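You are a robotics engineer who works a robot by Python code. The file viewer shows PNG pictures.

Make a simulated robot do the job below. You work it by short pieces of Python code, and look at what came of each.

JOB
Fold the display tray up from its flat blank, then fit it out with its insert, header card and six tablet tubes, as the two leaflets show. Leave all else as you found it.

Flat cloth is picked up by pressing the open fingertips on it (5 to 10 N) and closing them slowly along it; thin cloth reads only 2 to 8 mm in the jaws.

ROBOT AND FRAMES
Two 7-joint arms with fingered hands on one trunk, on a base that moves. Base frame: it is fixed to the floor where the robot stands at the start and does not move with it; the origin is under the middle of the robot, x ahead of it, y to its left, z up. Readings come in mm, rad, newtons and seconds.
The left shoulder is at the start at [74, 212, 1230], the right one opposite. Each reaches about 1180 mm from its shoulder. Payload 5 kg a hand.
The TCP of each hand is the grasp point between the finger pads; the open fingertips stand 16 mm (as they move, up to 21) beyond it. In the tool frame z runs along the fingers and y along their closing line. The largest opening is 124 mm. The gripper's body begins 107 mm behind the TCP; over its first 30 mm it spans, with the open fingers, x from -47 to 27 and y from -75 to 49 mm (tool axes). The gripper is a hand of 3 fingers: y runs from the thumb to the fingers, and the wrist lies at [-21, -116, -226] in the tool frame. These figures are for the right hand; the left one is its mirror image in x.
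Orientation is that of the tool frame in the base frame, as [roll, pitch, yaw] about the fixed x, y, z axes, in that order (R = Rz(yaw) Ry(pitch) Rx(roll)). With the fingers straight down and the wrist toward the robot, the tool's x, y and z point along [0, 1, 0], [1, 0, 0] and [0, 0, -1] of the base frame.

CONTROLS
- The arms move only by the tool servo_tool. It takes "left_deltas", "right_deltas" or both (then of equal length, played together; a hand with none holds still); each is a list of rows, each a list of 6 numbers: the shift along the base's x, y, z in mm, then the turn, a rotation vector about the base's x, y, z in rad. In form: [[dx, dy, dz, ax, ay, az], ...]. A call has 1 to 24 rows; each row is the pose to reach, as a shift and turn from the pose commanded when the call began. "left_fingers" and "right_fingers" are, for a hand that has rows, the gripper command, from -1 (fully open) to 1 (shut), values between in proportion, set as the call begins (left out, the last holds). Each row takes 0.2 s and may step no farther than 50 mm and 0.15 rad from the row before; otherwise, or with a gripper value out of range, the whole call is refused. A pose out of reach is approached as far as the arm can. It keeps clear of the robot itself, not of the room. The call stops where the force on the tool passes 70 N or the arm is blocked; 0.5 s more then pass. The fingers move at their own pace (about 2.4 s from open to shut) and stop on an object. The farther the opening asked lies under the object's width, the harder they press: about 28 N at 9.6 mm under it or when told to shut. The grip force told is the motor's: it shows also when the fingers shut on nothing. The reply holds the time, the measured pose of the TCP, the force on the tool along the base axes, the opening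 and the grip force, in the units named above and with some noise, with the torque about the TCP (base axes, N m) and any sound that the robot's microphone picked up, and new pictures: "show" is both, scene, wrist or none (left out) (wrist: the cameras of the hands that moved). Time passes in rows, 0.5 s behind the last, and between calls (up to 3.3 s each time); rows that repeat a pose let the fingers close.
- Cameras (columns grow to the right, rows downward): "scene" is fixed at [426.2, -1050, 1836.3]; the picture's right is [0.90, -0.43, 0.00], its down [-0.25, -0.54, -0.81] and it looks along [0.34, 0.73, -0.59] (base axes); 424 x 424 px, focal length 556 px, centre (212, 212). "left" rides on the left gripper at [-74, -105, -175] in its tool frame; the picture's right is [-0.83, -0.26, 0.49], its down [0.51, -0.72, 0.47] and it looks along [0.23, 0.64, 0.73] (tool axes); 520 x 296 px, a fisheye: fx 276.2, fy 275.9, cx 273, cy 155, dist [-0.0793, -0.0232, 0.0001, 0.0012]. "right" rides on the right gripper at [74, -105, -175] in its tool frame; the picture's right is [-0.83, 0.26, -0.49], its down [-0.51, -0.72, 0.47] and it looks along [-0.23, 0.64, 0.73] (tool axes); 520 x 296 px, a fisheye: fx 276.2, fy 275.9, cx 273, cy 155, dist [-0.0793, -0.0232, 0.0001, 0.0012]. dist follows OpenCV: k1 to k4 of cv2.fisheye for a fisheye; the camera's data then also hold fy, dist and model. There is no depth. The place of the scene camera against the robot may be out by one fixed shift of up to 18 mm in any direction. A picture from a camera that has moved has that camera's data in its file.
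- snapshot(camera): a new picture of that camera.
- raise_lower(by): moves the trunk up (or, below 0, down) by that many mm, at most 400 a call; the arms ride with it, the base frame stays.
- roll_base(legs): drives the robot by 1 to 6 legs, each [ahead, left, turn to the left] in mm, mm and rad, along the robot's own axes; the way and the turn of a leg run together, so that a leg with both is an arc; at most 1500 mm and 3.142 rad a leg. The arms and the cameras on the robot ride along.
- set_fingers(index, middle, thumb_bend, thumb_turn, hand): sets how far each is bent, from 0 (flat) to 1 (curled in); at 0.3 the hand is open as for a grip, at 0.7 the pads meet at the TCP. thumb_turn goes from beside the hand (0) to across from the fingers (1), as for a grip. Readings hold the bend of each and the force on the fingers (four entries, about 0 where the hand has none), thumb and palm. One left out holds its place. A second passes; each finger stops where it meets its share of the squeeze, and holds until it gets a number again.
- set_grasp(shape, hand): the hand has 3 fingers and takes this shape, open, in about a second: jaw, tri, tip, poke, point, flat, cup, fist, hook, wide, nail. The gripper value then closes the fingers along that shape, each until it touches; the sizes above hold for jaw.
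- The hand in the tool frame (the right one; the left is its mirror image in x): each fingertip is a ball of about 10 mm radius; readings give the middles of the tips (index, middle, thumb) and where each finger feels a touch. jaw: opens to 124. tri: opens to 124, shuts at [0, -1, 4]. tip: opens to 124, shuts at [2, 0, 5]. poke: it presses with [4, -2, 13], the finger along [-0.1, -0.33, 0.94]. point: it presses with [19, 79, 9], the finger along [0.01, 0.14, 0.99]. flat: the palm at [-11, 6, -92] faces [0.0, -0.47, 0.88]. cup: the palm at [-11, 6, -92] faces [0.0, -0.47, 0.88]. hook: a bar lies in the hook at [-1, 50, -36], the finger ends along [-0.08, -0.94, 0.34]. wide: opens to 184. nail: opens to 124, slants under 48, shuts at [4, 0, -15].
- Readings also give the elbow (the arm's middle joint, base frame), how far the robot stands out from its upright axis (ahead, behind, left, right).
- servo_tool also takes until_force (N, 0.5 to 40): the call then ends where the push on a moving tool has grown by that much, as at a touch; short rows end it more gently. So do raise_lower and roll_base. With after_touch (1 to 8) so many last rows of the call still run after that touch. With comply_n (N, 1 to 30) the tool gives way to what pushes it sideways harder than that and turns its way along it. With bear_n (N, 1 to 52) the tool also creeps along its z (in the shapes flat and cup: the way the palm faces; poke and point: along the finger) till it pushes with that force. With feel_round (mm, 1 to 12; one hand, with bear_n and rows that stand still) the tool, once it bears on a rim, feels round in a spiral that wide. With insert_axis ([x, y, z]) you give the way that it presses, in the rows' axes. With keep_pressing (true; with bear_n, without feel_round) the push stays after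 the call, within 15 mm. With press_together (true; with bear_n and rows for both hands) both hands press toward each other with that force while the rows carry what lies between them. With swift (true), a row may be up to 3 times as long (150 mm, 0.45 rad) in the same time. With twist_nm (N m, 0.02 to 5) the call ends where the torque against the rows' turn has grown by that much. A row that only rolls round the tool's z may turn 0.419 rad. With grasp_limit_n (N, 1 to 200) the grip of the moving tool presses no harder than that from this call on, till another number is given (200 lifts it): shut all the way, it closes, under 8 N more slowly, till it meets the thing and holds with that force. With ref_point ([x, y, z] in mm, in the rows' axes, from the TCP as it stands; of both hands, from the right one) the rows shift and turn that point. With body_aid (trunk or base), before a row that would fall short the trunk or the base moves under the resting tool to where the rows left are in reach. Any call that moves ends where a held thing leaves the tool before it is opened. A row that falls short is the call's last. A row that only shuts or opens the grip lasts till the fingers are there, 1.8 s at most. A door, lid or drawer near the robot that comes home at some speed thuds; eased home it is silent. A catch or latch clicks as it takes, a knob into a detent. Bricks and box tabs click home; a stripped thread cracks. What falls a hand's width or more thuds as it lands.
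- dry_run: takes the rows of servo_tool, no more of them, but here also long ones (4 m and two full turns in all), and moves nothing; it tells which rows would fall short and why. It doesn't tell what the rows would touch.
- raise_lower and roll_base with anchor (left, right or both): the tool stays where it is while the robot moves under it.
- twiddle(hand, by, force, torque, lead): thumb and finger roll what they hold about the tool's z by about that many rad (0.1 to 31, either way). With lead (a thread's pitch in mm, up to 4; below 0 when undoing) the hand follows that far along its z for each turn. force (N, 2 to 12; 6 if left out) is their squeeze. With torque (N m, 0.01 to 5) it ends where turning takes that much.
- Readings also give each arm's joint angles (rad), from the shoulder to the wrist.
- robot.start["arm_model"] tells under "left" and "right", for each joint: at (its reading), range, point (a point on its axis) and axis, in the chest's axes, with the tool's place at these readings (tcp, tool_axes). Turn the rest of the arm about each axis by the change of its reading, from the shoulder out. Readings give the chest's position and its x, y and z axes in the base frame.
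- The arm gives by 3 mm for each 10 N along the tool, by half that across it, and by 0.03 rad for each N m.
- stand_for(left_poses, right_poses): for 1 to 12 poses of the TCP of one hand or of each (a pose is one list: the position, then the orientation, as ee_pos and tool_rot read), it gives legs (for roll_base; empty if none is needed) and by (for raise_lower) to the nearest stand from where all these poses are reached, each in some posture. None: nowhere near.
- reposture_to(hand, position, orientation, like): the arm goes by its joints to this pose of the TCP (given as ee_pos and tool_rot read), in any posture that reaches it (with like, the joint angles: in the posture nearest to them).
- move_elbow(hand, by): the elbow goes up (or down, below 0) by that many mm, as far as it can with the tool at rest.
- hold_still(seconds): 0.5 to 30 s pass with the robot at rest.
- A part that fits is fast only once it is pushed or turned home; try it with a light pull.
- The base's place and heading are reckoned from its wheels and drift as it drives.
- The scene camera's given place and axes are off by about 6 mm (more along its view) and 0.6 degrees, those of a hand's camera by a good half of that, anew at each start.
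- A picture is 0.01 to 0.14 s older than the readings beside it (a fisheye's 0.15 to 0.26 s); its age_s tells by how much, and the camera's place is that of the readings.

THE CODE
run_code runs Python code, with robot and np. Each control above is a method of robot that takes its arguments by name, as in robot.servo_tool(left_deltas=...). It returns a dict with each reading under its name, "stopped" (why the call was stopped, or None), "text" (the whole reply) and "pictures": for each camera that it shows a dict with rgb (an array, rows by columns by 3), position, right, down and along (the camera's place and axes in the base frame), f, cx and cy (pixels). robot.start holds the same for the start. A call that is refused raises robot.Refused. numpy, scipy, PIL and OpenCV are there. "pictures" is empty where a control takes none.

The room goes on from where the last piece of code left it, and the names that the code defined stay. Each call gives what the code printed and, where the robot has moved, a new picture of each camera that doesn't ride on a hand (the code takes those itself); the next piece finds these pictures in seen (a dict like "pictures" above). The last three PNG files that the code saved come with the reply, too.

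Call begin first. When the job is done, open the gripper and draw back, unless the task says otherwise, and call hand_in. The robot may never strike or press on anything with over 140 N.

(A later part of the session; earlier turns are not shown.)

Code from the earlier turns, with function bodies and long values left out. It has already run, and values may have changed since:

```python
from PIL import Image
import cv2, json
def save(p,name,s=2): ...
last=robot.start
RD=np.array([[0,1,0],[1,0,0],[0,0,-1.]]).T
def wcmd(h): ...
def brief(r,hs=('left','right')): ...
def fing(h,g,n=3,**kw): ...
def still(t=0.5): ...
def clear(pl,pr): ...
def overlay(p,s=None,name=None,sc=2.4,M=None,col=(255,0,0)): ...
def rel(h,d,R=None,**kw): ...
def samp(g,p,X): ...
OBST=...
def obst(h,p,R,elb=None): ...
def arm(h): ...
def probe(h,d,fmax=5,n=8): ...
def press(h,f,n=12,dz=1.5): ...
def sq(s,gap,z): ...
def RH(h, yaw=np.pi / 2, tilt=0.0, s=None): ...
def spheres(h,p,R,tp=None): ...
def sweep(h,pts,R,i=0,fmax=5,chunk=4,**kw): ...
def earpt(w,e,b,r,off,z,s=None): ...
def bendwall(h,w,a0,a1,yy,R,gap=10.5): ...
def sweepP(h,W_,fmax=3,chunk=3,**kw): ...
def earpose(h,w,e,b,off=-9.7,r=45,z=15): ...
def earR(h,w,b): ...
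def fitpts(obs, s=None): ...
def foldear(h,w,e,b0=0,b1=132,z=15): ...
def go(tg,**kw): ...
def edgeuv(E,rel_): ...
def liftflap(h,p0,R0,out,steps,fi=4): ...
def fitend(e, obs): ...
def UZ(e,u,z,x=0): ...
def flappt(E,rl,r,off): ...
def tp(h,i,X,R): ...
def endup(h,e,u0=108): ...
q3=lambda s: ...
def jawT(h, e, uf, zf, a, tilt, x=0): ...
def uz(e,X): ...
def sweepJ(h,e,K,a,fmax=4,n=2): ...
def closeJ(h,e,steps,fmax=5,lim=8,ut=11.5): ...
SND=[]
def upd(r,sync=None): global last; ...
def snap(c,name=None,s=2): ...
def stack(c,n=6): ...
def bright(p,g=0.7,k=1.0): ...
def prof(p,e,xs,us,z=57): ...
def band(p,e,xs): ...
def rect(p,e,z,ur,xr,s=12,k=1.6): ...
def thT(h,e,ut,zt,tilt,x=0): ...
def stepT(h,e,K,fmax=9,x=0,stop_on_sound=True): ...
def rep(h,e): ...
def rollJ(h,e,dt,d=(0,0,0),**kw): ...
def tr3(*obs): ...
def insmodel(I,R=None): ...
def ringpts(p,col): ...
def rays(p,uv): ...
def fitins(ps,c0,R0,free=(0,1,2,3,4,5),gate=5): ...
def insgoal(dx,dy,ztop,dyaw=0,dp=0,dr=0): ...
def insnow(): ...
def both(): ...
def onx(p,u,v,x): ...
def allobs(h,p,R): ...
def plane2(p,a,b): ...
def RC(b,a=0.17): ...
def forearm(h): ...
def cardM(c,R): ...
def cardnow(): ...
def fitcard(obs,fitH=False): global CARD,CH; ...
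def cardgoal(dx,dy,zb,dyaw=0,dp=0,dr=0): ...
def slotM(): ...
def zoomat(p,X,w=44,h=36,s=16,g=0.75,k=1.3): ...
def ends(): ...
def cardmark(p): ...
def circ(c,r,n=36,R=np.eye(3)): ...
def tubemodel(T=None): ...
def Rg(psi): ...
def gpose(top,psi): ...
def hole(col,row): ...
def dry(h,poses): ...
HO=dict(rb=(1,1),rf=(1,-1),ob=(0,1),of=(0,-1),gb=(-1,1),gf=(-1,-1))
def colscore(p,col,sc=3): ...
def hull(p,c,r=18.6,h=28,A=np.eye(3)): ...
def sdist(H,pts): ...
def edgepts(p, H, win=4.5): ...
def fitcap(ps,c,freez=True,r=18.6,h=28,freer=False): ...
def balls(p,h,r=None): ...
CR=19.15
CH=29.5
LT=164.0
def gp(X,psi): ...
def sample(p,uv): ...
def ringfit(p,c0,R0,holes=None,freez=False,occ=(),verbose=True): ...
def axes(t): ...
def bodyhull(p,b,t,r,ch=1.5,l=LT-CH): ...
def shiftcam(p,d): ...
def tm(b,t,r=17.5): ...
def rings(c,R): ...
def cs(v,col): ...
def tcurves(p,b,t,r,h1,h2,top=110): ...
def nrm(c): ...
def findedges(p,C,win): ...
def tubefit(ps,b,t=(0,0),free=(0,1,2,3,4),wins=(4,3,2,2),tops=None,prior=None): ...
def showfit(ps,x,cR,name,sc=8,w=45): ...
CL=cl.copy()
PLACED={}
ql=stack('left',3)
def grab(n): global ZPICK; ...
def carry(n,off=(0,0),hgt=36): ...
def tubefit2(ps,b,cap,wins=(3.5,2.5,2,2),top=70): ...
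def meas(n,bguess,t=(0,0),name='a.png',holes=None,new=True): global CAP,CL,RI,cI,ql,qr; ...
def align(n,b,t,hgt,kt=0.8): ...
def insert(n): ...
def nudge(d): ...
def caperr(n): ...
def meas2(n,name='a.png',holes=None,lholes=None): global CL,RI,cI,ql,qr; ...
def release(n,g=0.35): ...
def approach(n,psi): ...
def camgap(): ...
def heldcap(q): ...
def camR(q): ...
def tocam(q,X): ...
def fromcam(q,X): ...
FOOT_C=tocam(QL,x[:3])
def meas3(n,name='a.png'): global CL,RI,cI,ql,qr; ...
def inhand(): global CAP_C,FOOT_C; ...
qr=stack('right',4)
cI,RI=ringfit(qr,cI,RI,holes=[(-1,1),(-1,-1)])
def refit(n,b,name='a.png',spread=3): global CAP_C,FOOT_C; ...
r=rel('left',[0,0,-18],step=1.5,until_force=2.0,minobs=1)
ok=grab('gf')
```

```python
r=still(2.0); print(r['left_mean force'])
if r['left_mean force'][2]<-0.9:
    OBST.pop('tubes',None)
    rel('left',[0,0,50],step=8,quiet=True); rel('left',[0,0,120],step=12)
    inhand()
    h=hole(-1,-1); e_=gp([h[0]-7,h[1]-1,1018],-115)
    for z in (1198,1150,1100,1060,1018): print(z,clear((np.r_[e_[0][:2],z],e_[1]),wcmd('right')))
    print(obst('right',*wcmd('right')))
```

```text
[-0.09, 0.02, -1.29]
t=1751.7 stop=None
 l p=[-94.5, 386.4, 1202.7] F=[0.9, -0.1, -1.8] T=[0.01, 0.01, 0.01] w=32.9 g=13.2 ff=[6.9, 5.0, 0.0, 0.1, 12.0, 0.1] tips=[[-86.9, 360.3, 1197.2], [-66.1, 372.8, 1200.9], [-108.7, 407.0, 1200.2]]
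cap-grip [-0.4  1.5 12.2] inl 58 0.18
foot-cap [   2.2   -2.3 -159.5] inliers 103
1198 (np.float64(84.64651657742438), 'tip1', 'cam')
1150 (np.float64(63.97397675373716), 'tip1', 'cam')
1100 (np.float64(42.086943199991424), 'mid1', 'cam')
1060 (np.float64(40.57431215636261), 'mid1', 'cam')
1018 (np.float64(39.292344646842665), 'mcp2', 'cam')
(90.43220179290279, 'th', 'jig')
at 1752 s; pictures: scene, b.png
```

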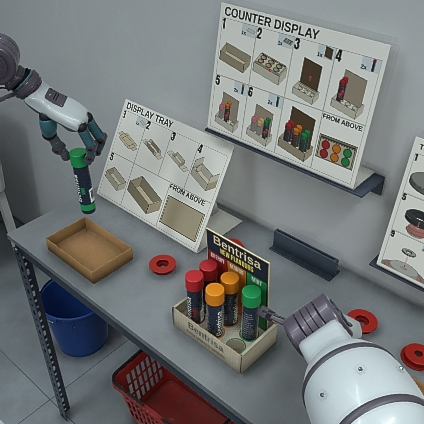

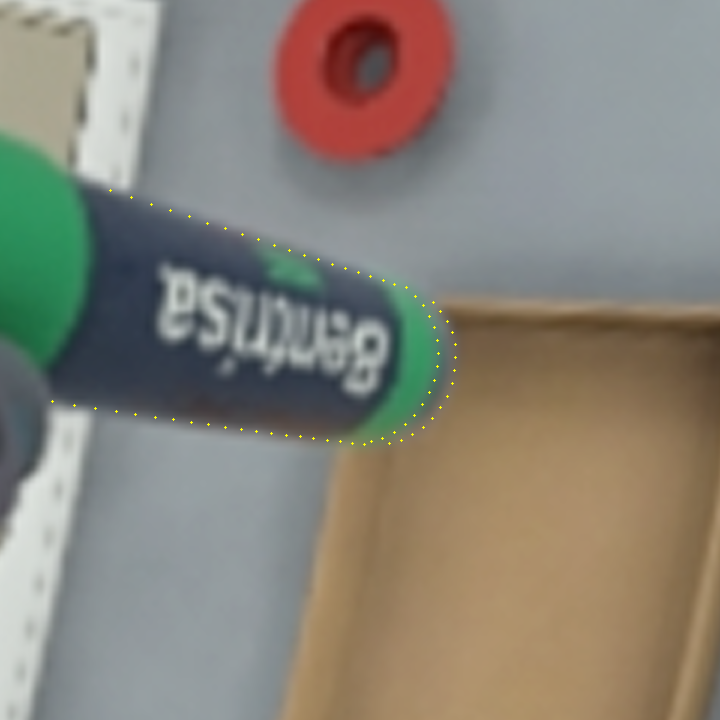

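```python
h=hole(-1,-1)
go({'left':gp([-80,250,1203],-70)},step=16,rstep=0.07,quiet=True)
go({'left':gp([h[0]-9,h[1]-4,1198],-95)},step=16,rstep=0.07,quiet=True)
r=go({'left':gp([h[0]-9,h[1]-4,1150],-115)},step=5,rstep=0.05,until_force=2,quiet=True); print(camgap(),r['stopped'])
if not r['stopped']: r=go({'left':gp([h[0]-6,h[1]+0,h[2]+40+LT-9.5-6],-115)},step=5,until_force=1.5,minobs=3)
b,t,e=meas3('gf'); b,t,e=refit('gf',b,spread=2); save(qr,'c.png',2); save(ql,'b.png',2)
```

```text
(82, 71) None
t=1764.6 stop=None
 l p=[-73.4, -51.4, 1087.7] F=[-0.6, -0.1, -2.0] T=[0.01, -0.0, 0.02] w=33.7 g=12.8 ff=[6.2, 5.0, 0.0, 0.1, 11.2, 0.1] tips=[[-92.1, -71.0, 1082.3], [-69.4, -82.5, 1086.6], [-60.9, -29.0, 1085.1]]
  rings n 21 med 0.05 [-39.91   5.87 894.44] yaw -0.0087
  rings n 13 med 0.04 [-38.45  10.84 893.  ] yaw -0.0087
  need left [ 10.8   4.9 -44.2] zf 937.8
  tube [-70.27 -58.85 936.6 ] n 267 med 0.45
  need [  7.3   5.1 -42.1] tilt [-0.015  0.02 ]
cap-grip [-0.4  2.5 12.2] inl 43 0.29
score 235 need [  6.6   7.4 -45.2] zf -1.9 tilt [-0.014  0.029]
at 1765 s; pictures: scene, a.png, c.png, b.png
```

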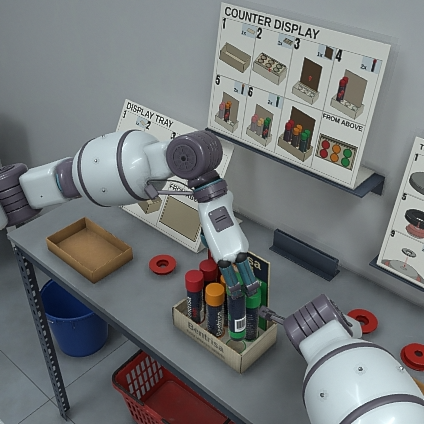

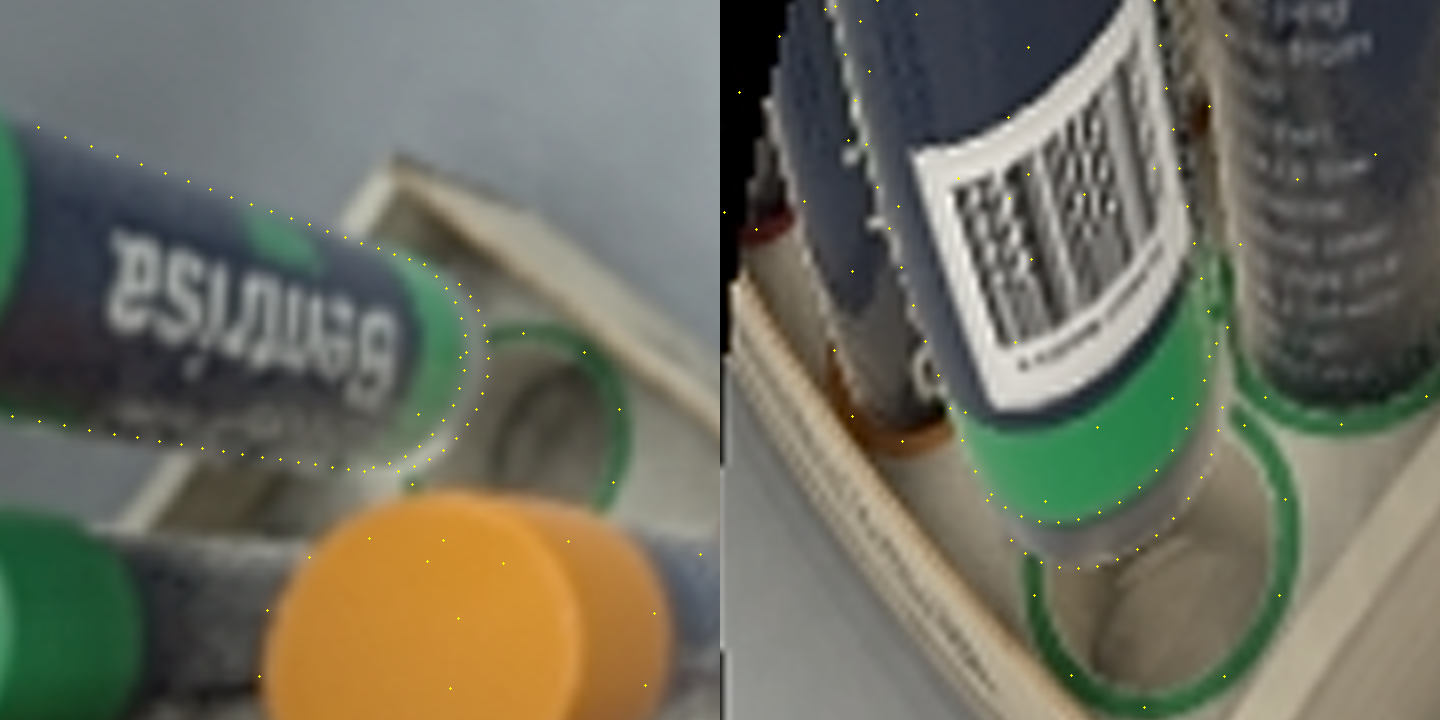

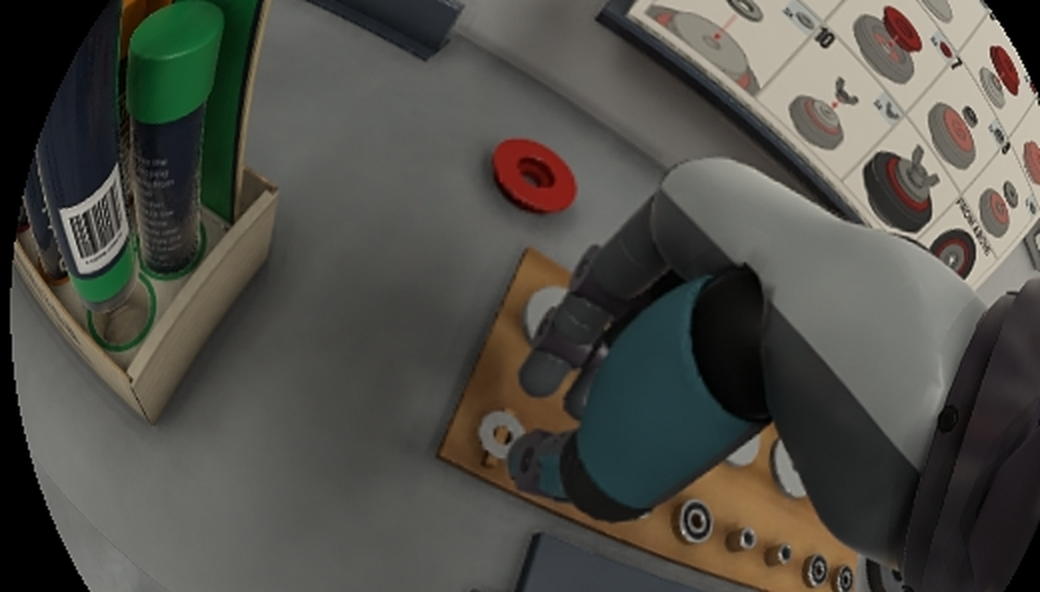

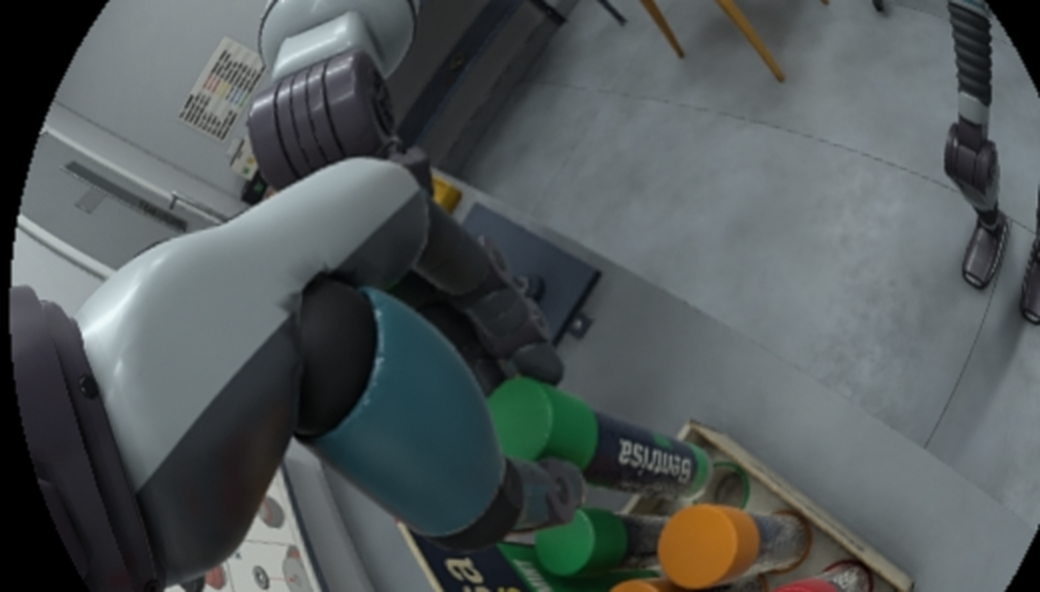

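```python
b,t=align('gf',b+[0.8,1.0,0],t,17,kt=0.65)
b,t,e=meas3('gf'); b,t,e=refit('gf',b,spread=2); brief(last,['left'])
```

```text
rings n 14 med 0.07 [-39.98   5.84 894.44] yaw -0.0088
  rings n 9 med 0.03 [-38.78   8.77 893.  ] yaw -0.0088
  need left [ -0.9   0.6 -17.5] zf 910.7
  tube [-64.75 -54.1  913.45] n 240 med 0.47
  need [  1.7   0.3 -19. ] tilt [0.01 0.01]
cap-grip [-0.8  1.2 12.2] inl 50 0.25
score 194 need [  1.4  -0.2 -17.6] zf -1.4 tilt [0.005 0.011]
t=1768.0 stop=None
 l p=[-65.2, -47.4, 1060.8] F=[0.2, -0.4, -1.5] T=[-0.04, 0.03, -0.01] w=33.1 g=12.8 ff=[7.2, 4.7, 0.0, 0.0, 10.9, 0.0] tips=[[-84.0, -66.9, 1055.1], [-62.2, -78.8, 1059.3], [-52.7, -24.9, 1058.6]]
at 1768 s; pictures: scene, a.png
```

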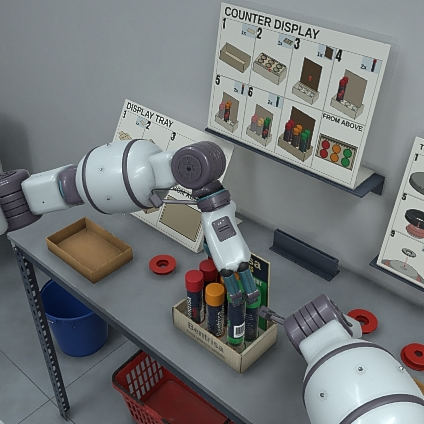

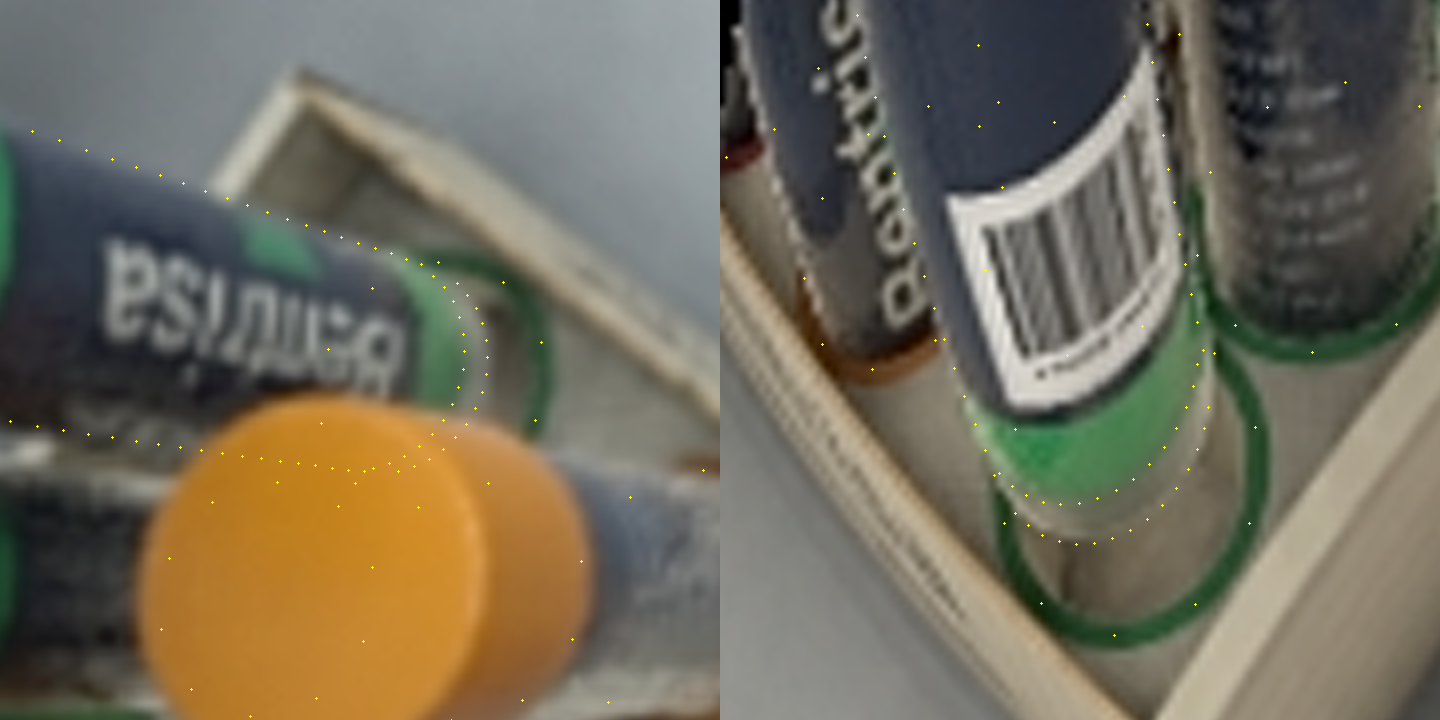

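```python
rel('left',[0.6,0,-7],step=1.5,until_force=1.5,quiet=True,minobs=1)
b,t,e=meas3('gf'); b,t,e=refit('gf',b,spread=1.5); brief(last,['left'])
```

```text
Traceback (most recent call last):
  File "code219", line 2, in <module>
    b,t,e=meas3('gf'); b,t,e=refit('gf',b,spread=1.5); brief(last,['left'])
          ~~~~~^^^^^^
  File "code205", line 9, in meas3
    cr,Rr=ringfit(qr,cI,RI,occ=[bodyhull(qr,fl-d-[0,0,4],t,19)]+[bodyhull(qr,b,(0,0),17,l=LT-32) for b in PLACED.values()])
          ~~~~~~~^^^^^^^^^^^^^^^^^^^^^^^^^^^^^^^^^^^^^^^^^^^^^^^^^^^^^^^^^^^^^^^^^^^^^^^^^^^^^^^^^^^^^^^^^^^^^^^^^^^^^^^^^^
  File "code179", line 27, in ringfit
    s=least_squares(f,np.zeros(4),loss='cauchy',f_scale=0.5); y=s.x
  File "code179", line 25, in f
    cc=c+[y[0],y[1],y[3] if freez else 0]; RR=Rz(y[2]/100)@R; ol=RR.T@(o-cc); dl=D[:,:3]@RR; X=ol+dl*(-ol[2]/dl[:,2])[:,None]
                                                                                 ~^^^^^^
IndexError: too many indices for array: array is 1-dimensional, but 2 were indexed
at 1770 s; pictures: scene
```

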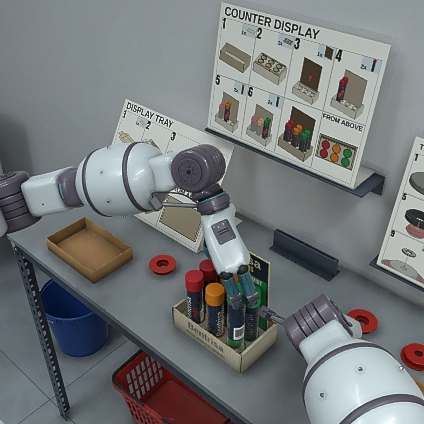

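```python
fl=fromcam(ql,FOOT_C); d=CL-cI
cr,Rr=ringfit(qr,cI,RI,holes=[(-1,1),(-1,-1)],occ=[bodyhull(qr,fl-d+[0,0,6],(0,0),14)])
try: cl,_=ringfit(ql,CL,RI,holes=[(-1,-1)],occ=[bodyhull(ql,fl+[0,0,4],(0,0),14)]+[bodyhull(ql,b_+d,(0,0),19.5,l=LT-32) for b_ in PLACED.values()])
except Exception: cl=cr+d
cI,CL=cr,cl
b,t,e=refit('gf',fl+cr-cl,spread=1.5); brief(last,['left'])
```

```text
rings n 36 med 0.08 [-40.9    6.22 894.44] yaw 0.0042
  rings n 9 med 0.05 [-38.23  10.48 893.  ] yaw -0.0088
cap-grip [ 0.1  2.1 12.2] inl 46 0.29
score 217 need [-0.9 -2.  -8.1] zf -0.6 tilt [-0.011 -0.007]
t=1769.9 stop=None
 l p=[-65.9, -47.8, 1052.1] F=[0.4, -0.8, -1.5] T=[0.01, 0.01, -0.01] w=33.1 g=12.8 ff=[7.1, 4.7, 0.1, 0.0, 10.8, 0.0] tips=[[-84.7, -67.3, 1046.4], [-62.9, -79.1, 1050.6], [-53.4, -25.3, 1049.9]]
at 1770 s; pictures: a.png
```

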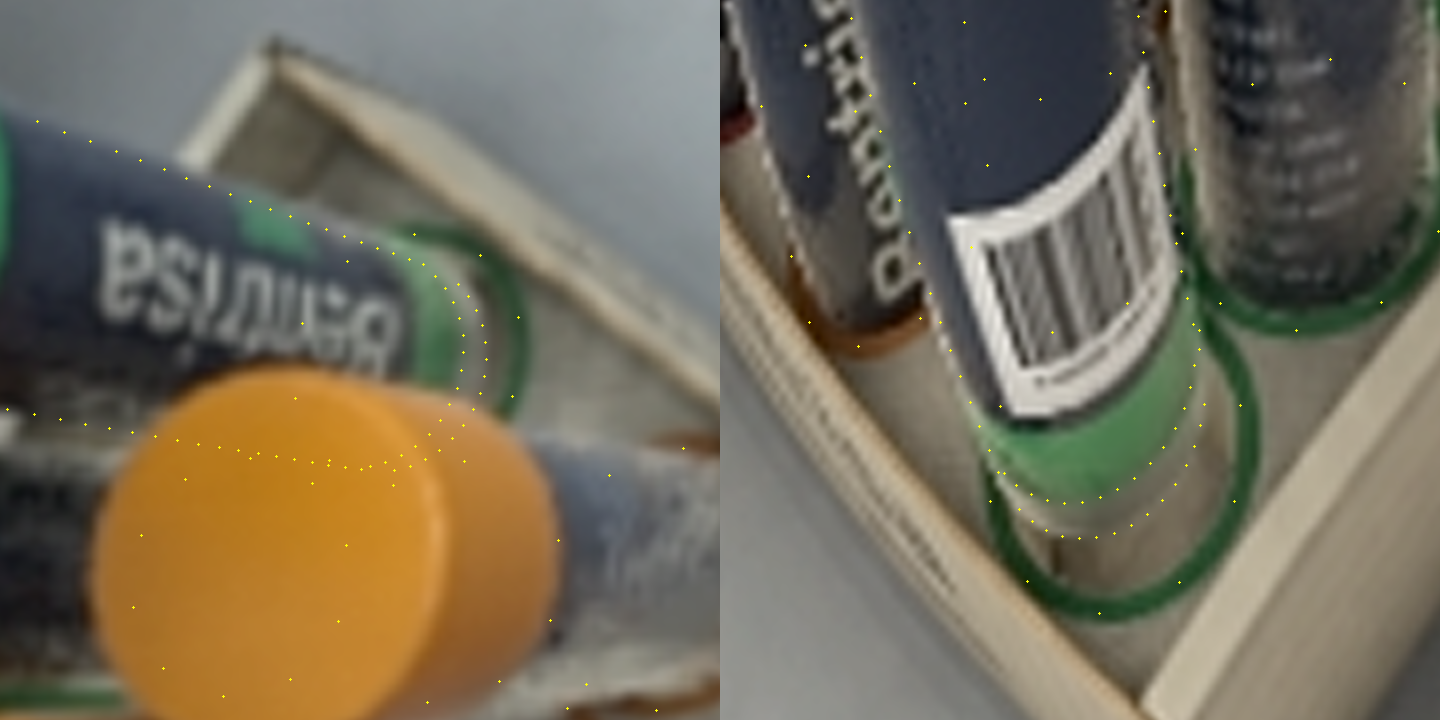

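```python
r=rel('left',[0.5,-0.7,-2],step=1,until_force=1.5,quiet=True,minobs=1)
r=rel('left',[0,0,-14],step=1.5,until_force=2.0,minobs=1)
if not r['stopped']: sh=insert('gf')
save(stack('left',3),'a.png',2)
```

```text
t=1773.1 stop=None
 l p=[-64.3, -49.6, 1035.9] F=[-0.9, 0.6, -2.1] T=[0.03, 0.01, -0.01] w=33.0 g=12.9 ff=[7.3, 4.4, 0.0, 0.1, 10.9, 0.1] tips=[[-83.1, -69.1, 1030.2], [-61.3, -80.9, 1034.4], [-53.2, -27.3, 1034.4]]
  [msg] 1777.0 stopped in row 17 (left hand): the force on the tool changed by as much as was asked; the commanded pose now lies on the row's line, as far along as the tool got
  >> stopped in row 17 (left hand): the force on the tool changed by as much as was asked; the commanded pose now lies on the row's line, as far along as the tool got
t=1778.0 stop=None
 l p=[-65.1, -49.1, 1015.0] F=[0.7, -0.2, 0.8] T=[0.02, -0.01, 0.0] w=32.4 g=13.2 ff=[6.8, 5.1, 0.0, 0.0, 11.3, 0.1] tips=[[-83.9, -68.6, 1009.3], [-62.1, -80.5, 1013.5], [-52.1, -27.6, 1011.6]]
depth short by -1.0
at 1778 s; pictures: scene, c.png, a.png
```

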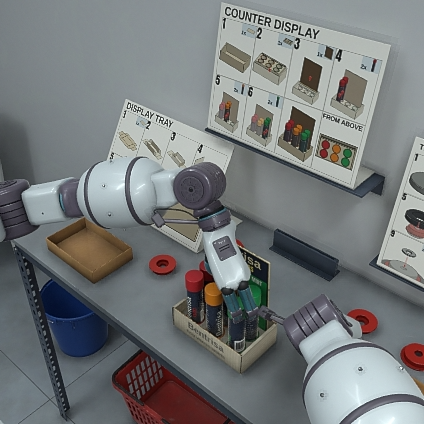

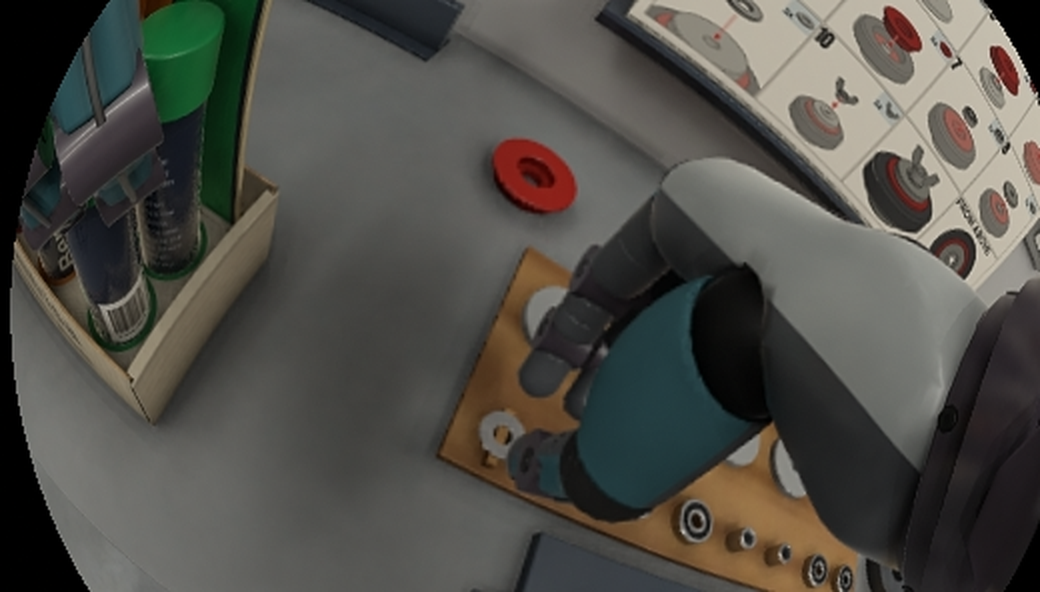

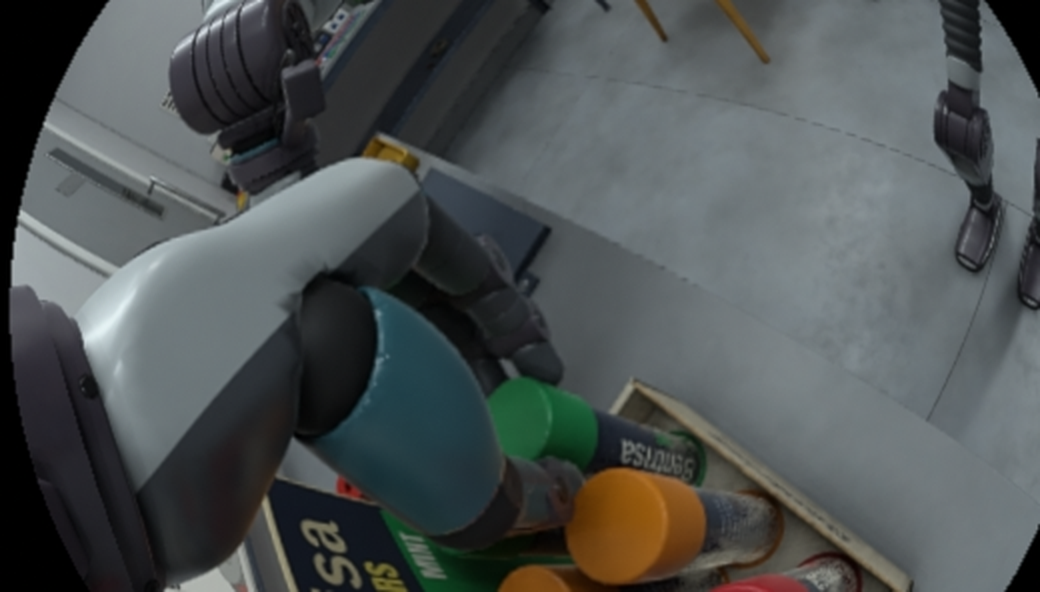

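```python
ok=release('gf',0.34); print(ok)
if ok:
    OBST['display']=([-92,-92,860],[18,114,1030])
    go({'left':([-60,130,1150],Rg(-70))},step=14,rstep=0.07,quiet=True); still(0.5); V1=stack('left',4)
    go({'left':([-110,150,1130],RD)},step=14,rstep=0.07,quiet=True); still(0.5); V2=stack('left',4)
    save(V1,'a.png',3); save(V2,'b.png',3)
    s=stack('scene',4); save(s,'c.png',3)
```

```text
t=1780.6 stop=None
 l p=[-65.1, -49.1, 1015.0] F=[-0.3, 0.2, 0.2] T=[0.0, 0.01, 0.0] w=38.9 g=0.0 ff=[0.1, 0.0, 0.0, 0.0, 0.1, 0.0] tips=[[-83.2, -71.4, 1007.2], [-62.6, -82.0, 1013.9], [-50.6, -22.6, 1011.3]]
True
at 1794 s; pictures: scene, a.png, b.png, c.png
```

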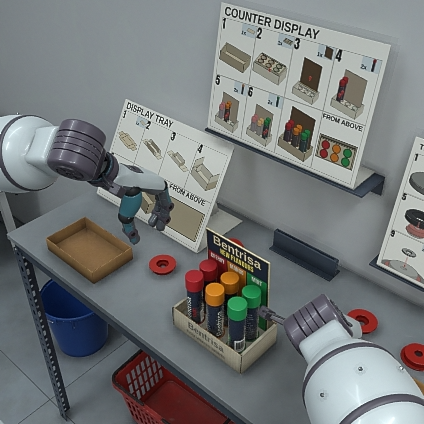

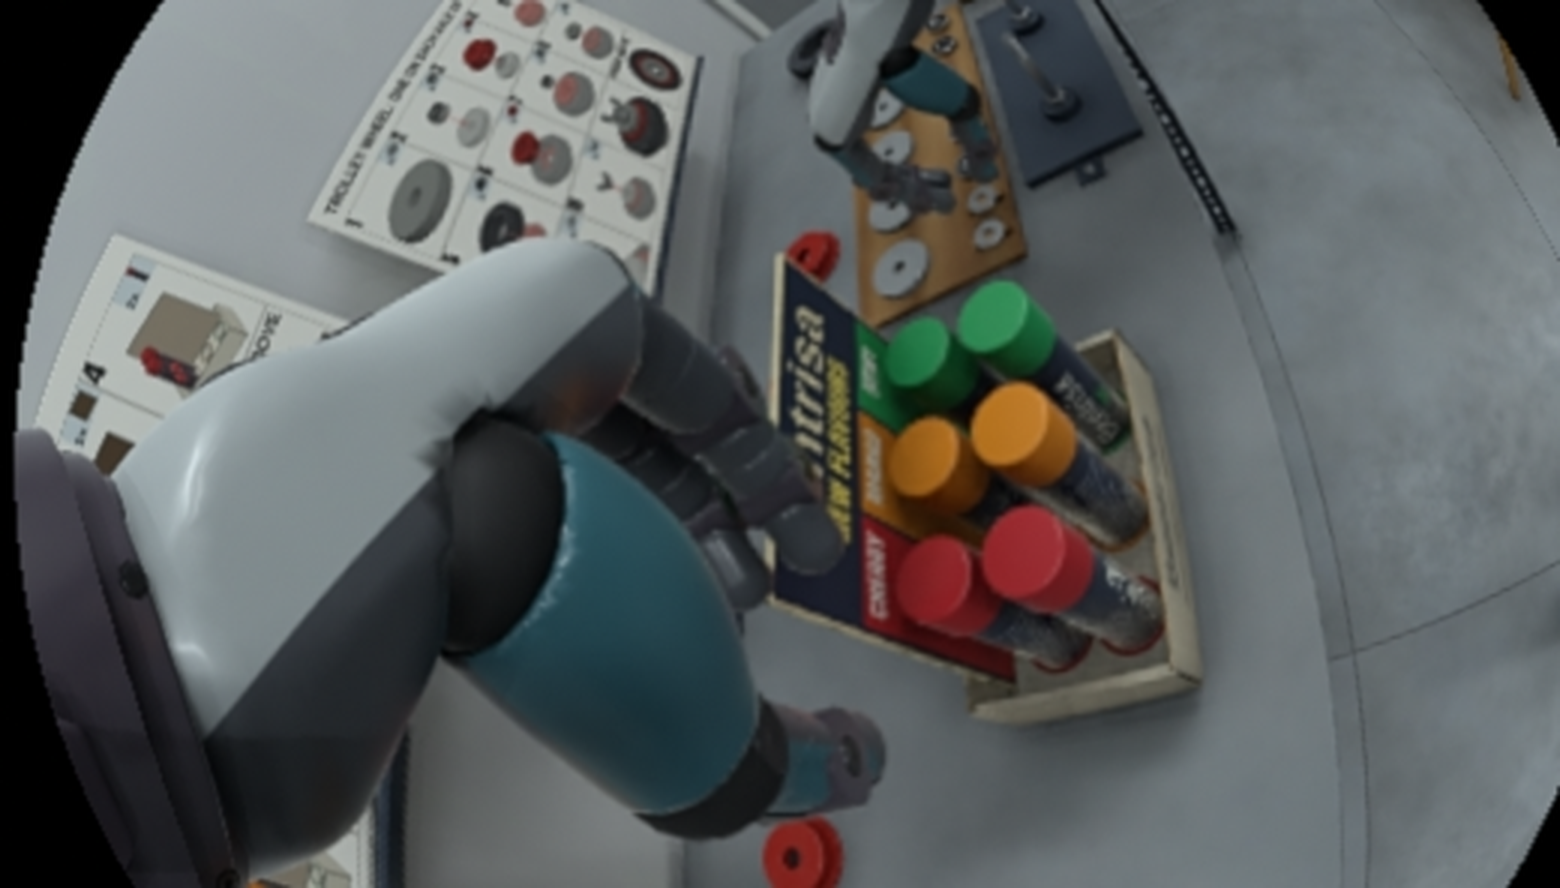

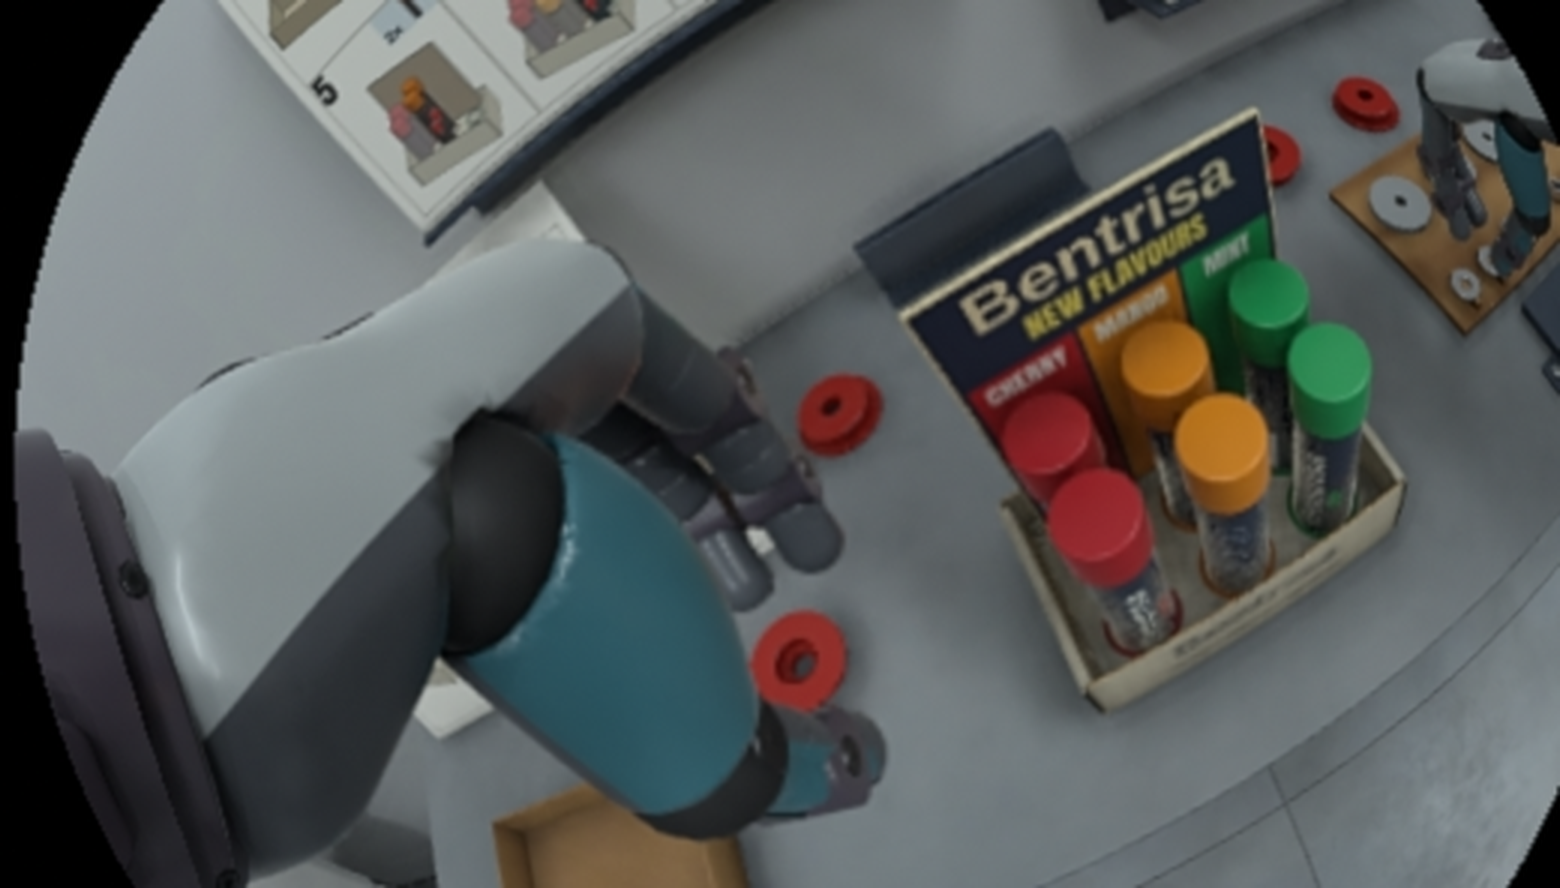

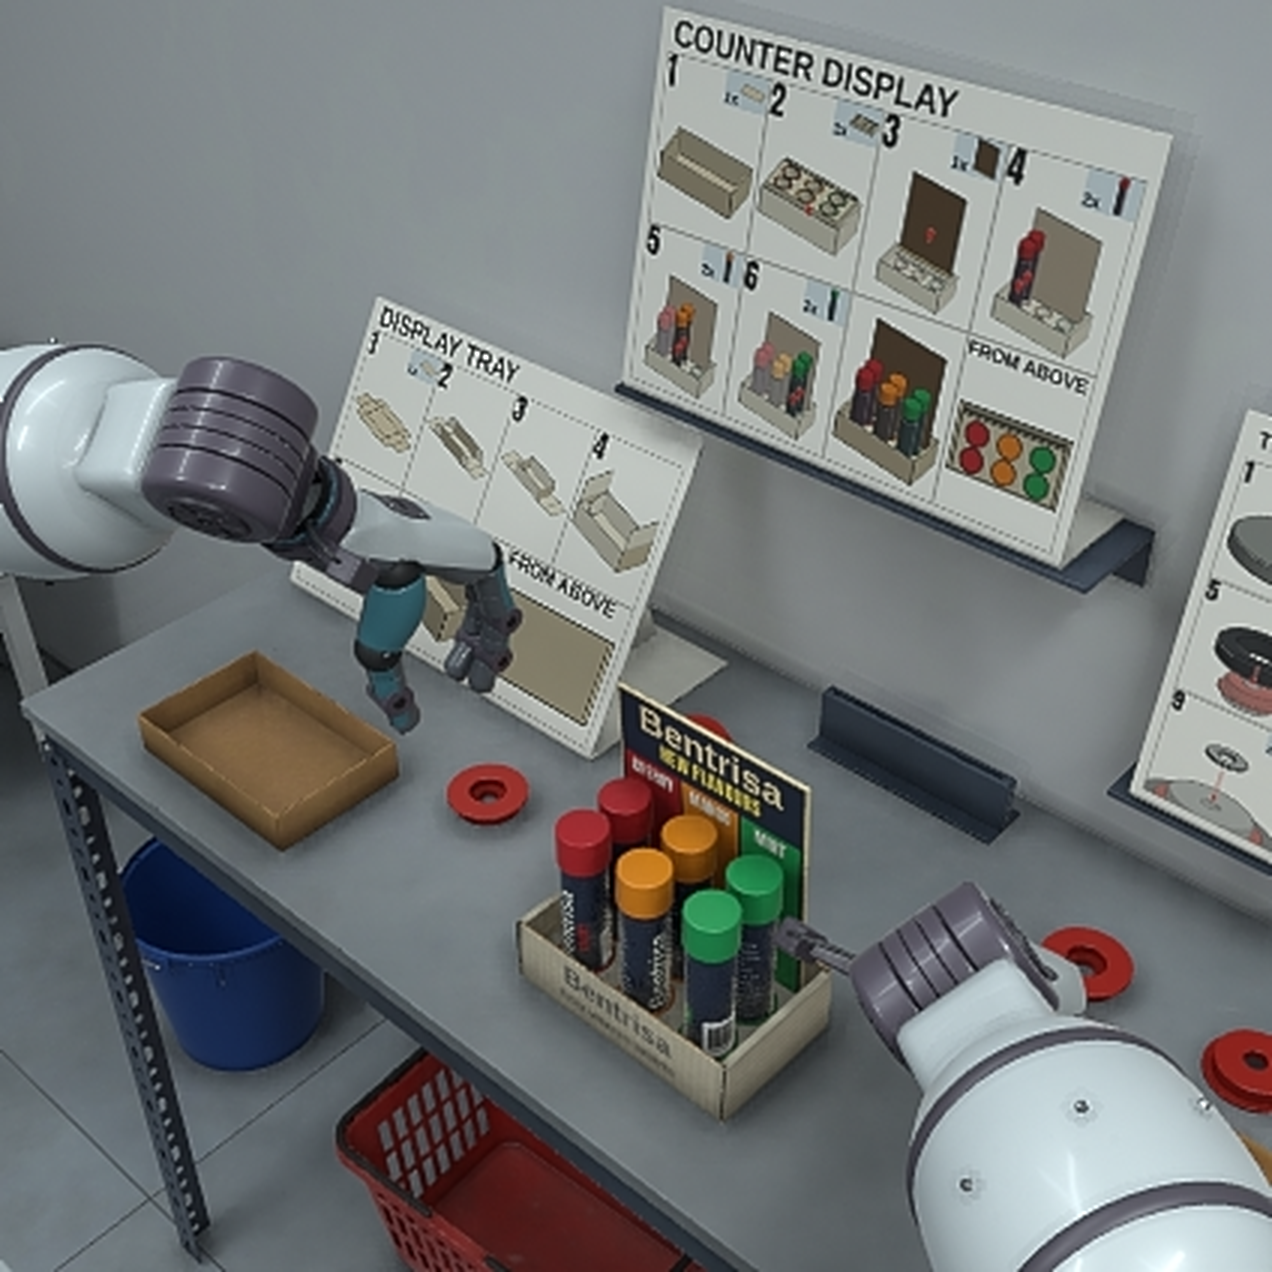

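```python
for n in HO:
    c=hole(*HO[n])+[0,3,131]; x,m=fitcap([V1,V2],c,freez=True,r=CR,h=CH); print(n,x[:3],m,'off hole',(x[:2]-hole(*HO[n])[:2]).round(1))
rel('right',[0,0,130],step=15,quiet=True)
go({'right':([-130,-270,1140],RD)},step=15,quiet=True)
go({'left':([-170,300,1140],RD)},step=15,quiet=True)
fing('left',-1,8,grasp_limit_n=200); fing('right',-1,8,grasp_limit_n=200)
r=still(5); brief(r); arm('left'); arm('right')
s=stack('scene',4); s0=robot.start['pictures']['scene']['rgb']
Image.fromarray(cv2.resize(np.hstack([s0,s['rgb']]),None,fx=2,fy=2,interpolation=cv2.INTER_CUBIC)).save('a.png')
save(stack('right',3),'b.png',2); save(stack('left',3),'c.png',2)
print([l for l in r['text'].split('\n') if 'stops' in l]); print([x for x in SND if 'stopped in row' not in x[1]])
```

```text
rb [ -18.8    69.49 1024.  ] 0.47 off hole [-1.   3.7]
rf [ -60.65   67.   1020.06] 0.48 off hole [2.3 0.8]
ob [ -14.42    5.73 1019.22] 0.45 off hole [ 3.9 -0.3]
of [ -62.42    7.29 1021.18] 0.47 off hole [1.  0.9]
gb [ -15.4   -53.38 1019.61] 0.42 off hole [3.5 0.4]
gf [ -61.17  -53.3  1020.56] 0.29 off hole [2.8 0.1]
t=1813.3 stop=None
 l p=[-171.2, 300.5, 1140.6] F=[0.4, -0.3, 0.3] T=[-0.03, 0.02, 0.0] w=124.0 g=0.1 ff=[0.0, 0.1, 0.0, 0.1, 0.0, 0.0] tips=[[-99.2, 290.6, 1135.8], [-99.0, 316.1, 1135.2], [-243.0, 301.1, 1138.9]]
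 r p=[-130.9, -271.0, 1139.5] F=[-0.1, 0.4, -0.5] T=[0.03, 0.04, -0.01] w=124.0 g=0.2 ff=[0.1, 0.0, 0.0, 0.0, 0.0, 0.0] tips=[[-60.3, -262.0, 1135.7], [-59.6, -287.4, 1134.0], [-202.5, -271.2, 1137.9]]
left [1.78, 1.302, -0.986, 2.374, 1.22, -1.529, 1.012] [-512.  678. 1235.] (193.57752795478405, 'tip0', 'display')
right [2.244, 1.276, -1.525, 2.281, 1.237, -1.377, 1.031] [-502. -645. 1290.] (151.9484370160326, 'tip1', 'jig')
['stops so far: 1, the hardest at 138 N']
[(1120.9, 'heard: click, click'), (1216.7, 'heard: click, click')]
at 1813 s; pictures: scene, a.png, b.png, c.png
```

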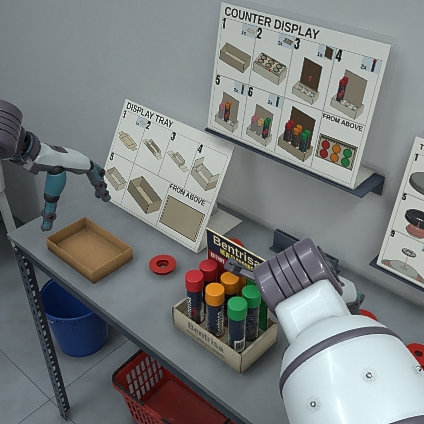

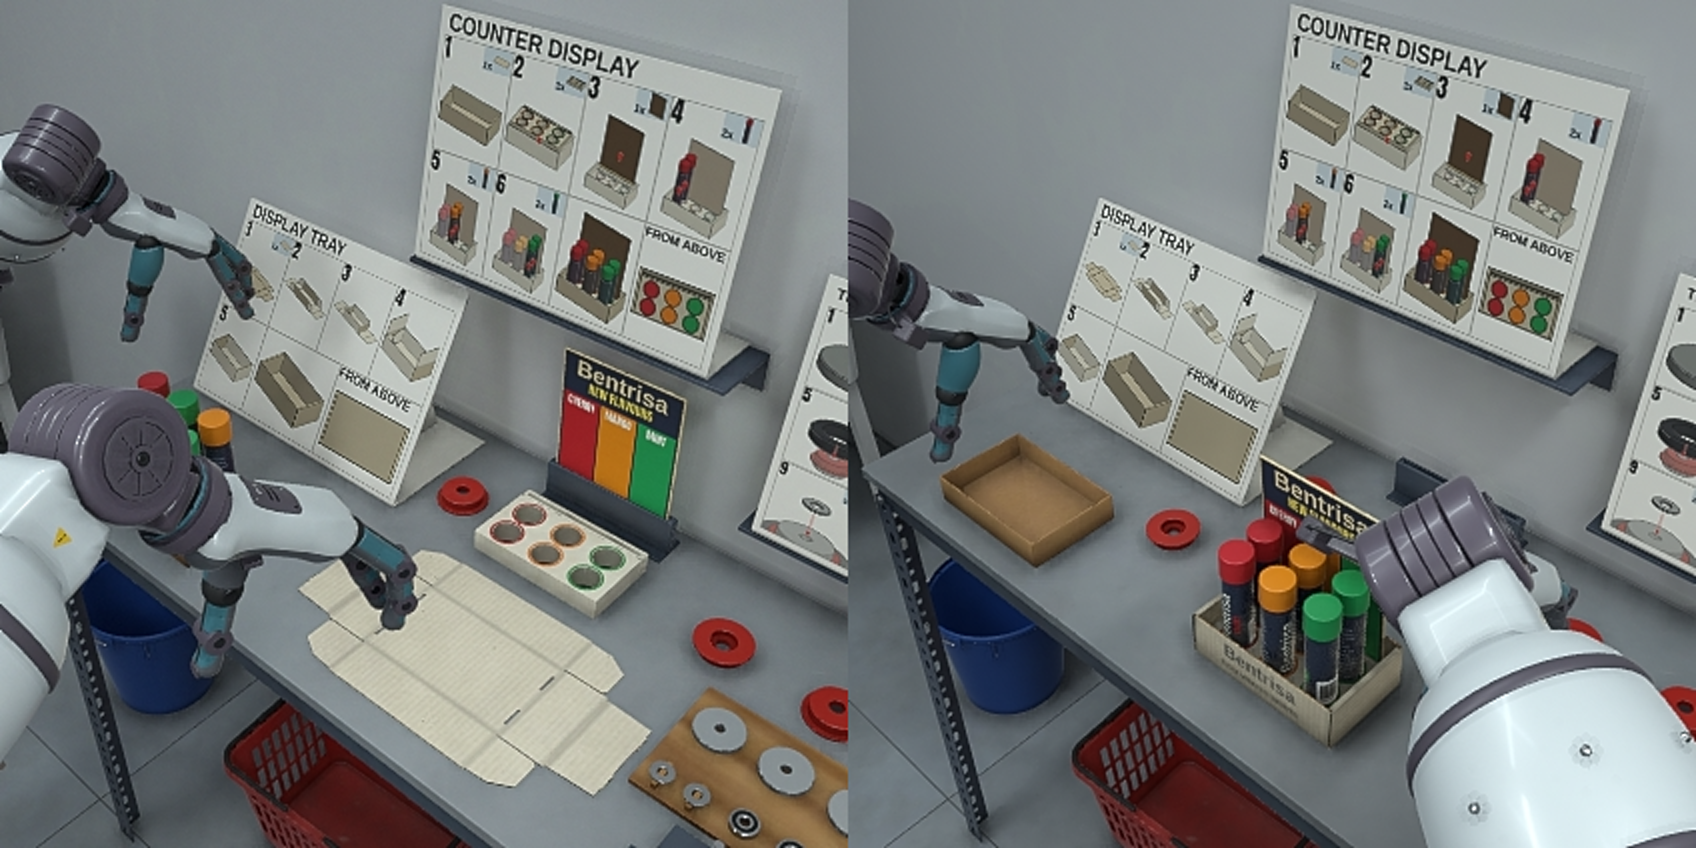

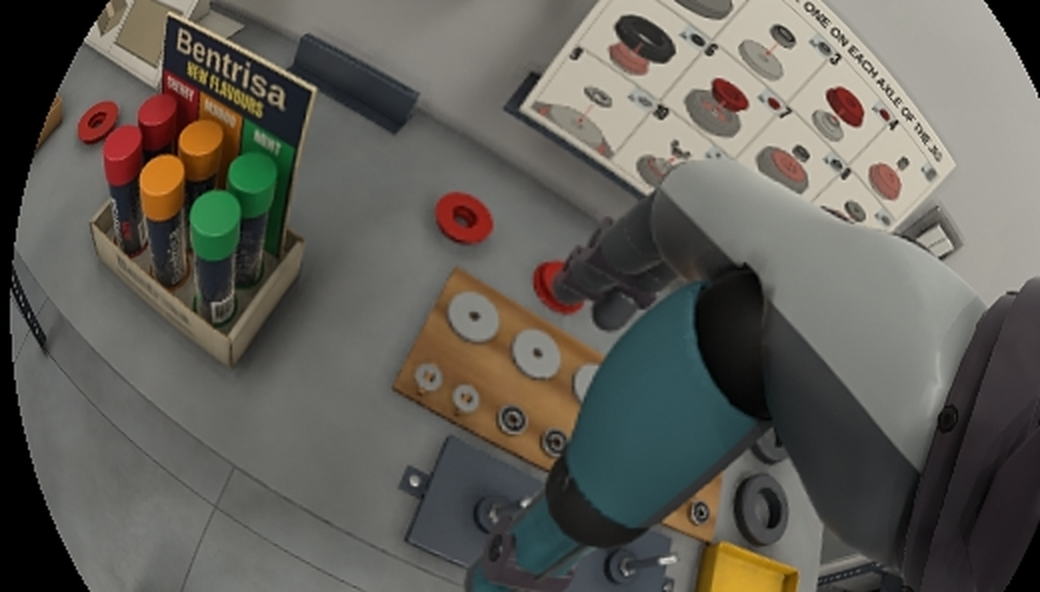

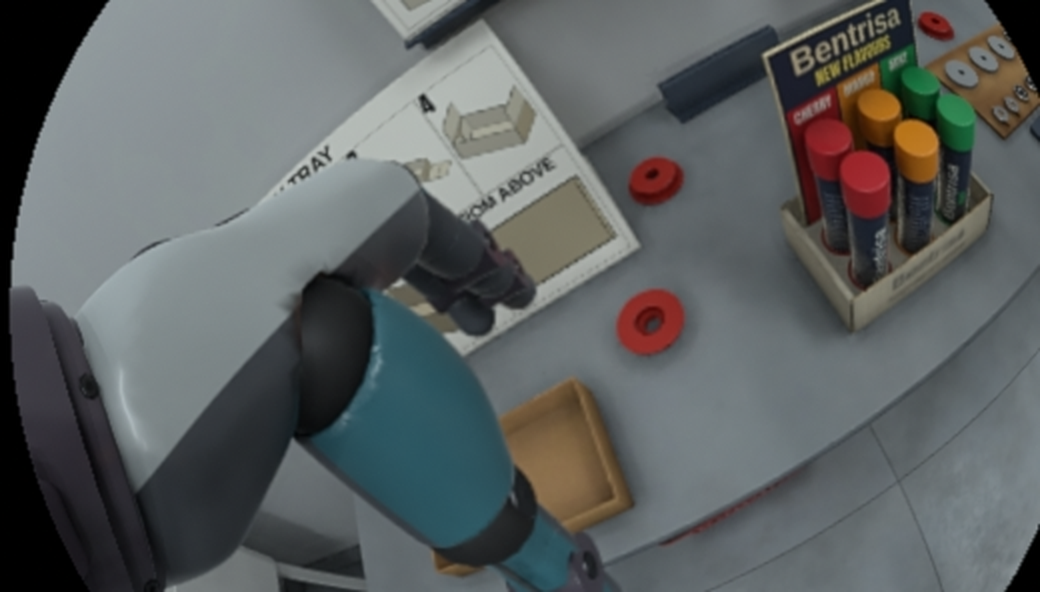

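```python
A=stack('left',6); B=stack('right',6); HH={}
for n in HO:
    x,m=fitcap([A,B,V2],hole(*HO[n])+[1,1,128],freez=True,r=CR,h=CH); HH[n]=x[:3]; print(n,x[:3],m)
M={n:circ(np.r_[c[:2],np.median([v[2] for v in HH.values()])],CR,20) for n,c in HH.items()}
ia=overlay(A,M=M,sc=7,col=(255,255,255))[100:1000,2650:3550]; ib=overlay(B,M=M,sc=7,col=(255,255,255))[200:1100,200:1100]
Image.fromarray(np.hstack([ia,ib])).save('a.png')
```

```text
rb [ -16.75   66.91 1021.2 ] 0.27
rf [ -61.71   66.57 1021.49] 0.26
ob [ -16.37    6.32 1021.93] 0.27
of [ -62.95    6.88 1022.2 ] 0.27
gb [ -16.07  -52.65 1020.97] 0.37
gf [ -61.82  -53.12 1021.64] 0.27
at 1813 s; pictures: a.png
```

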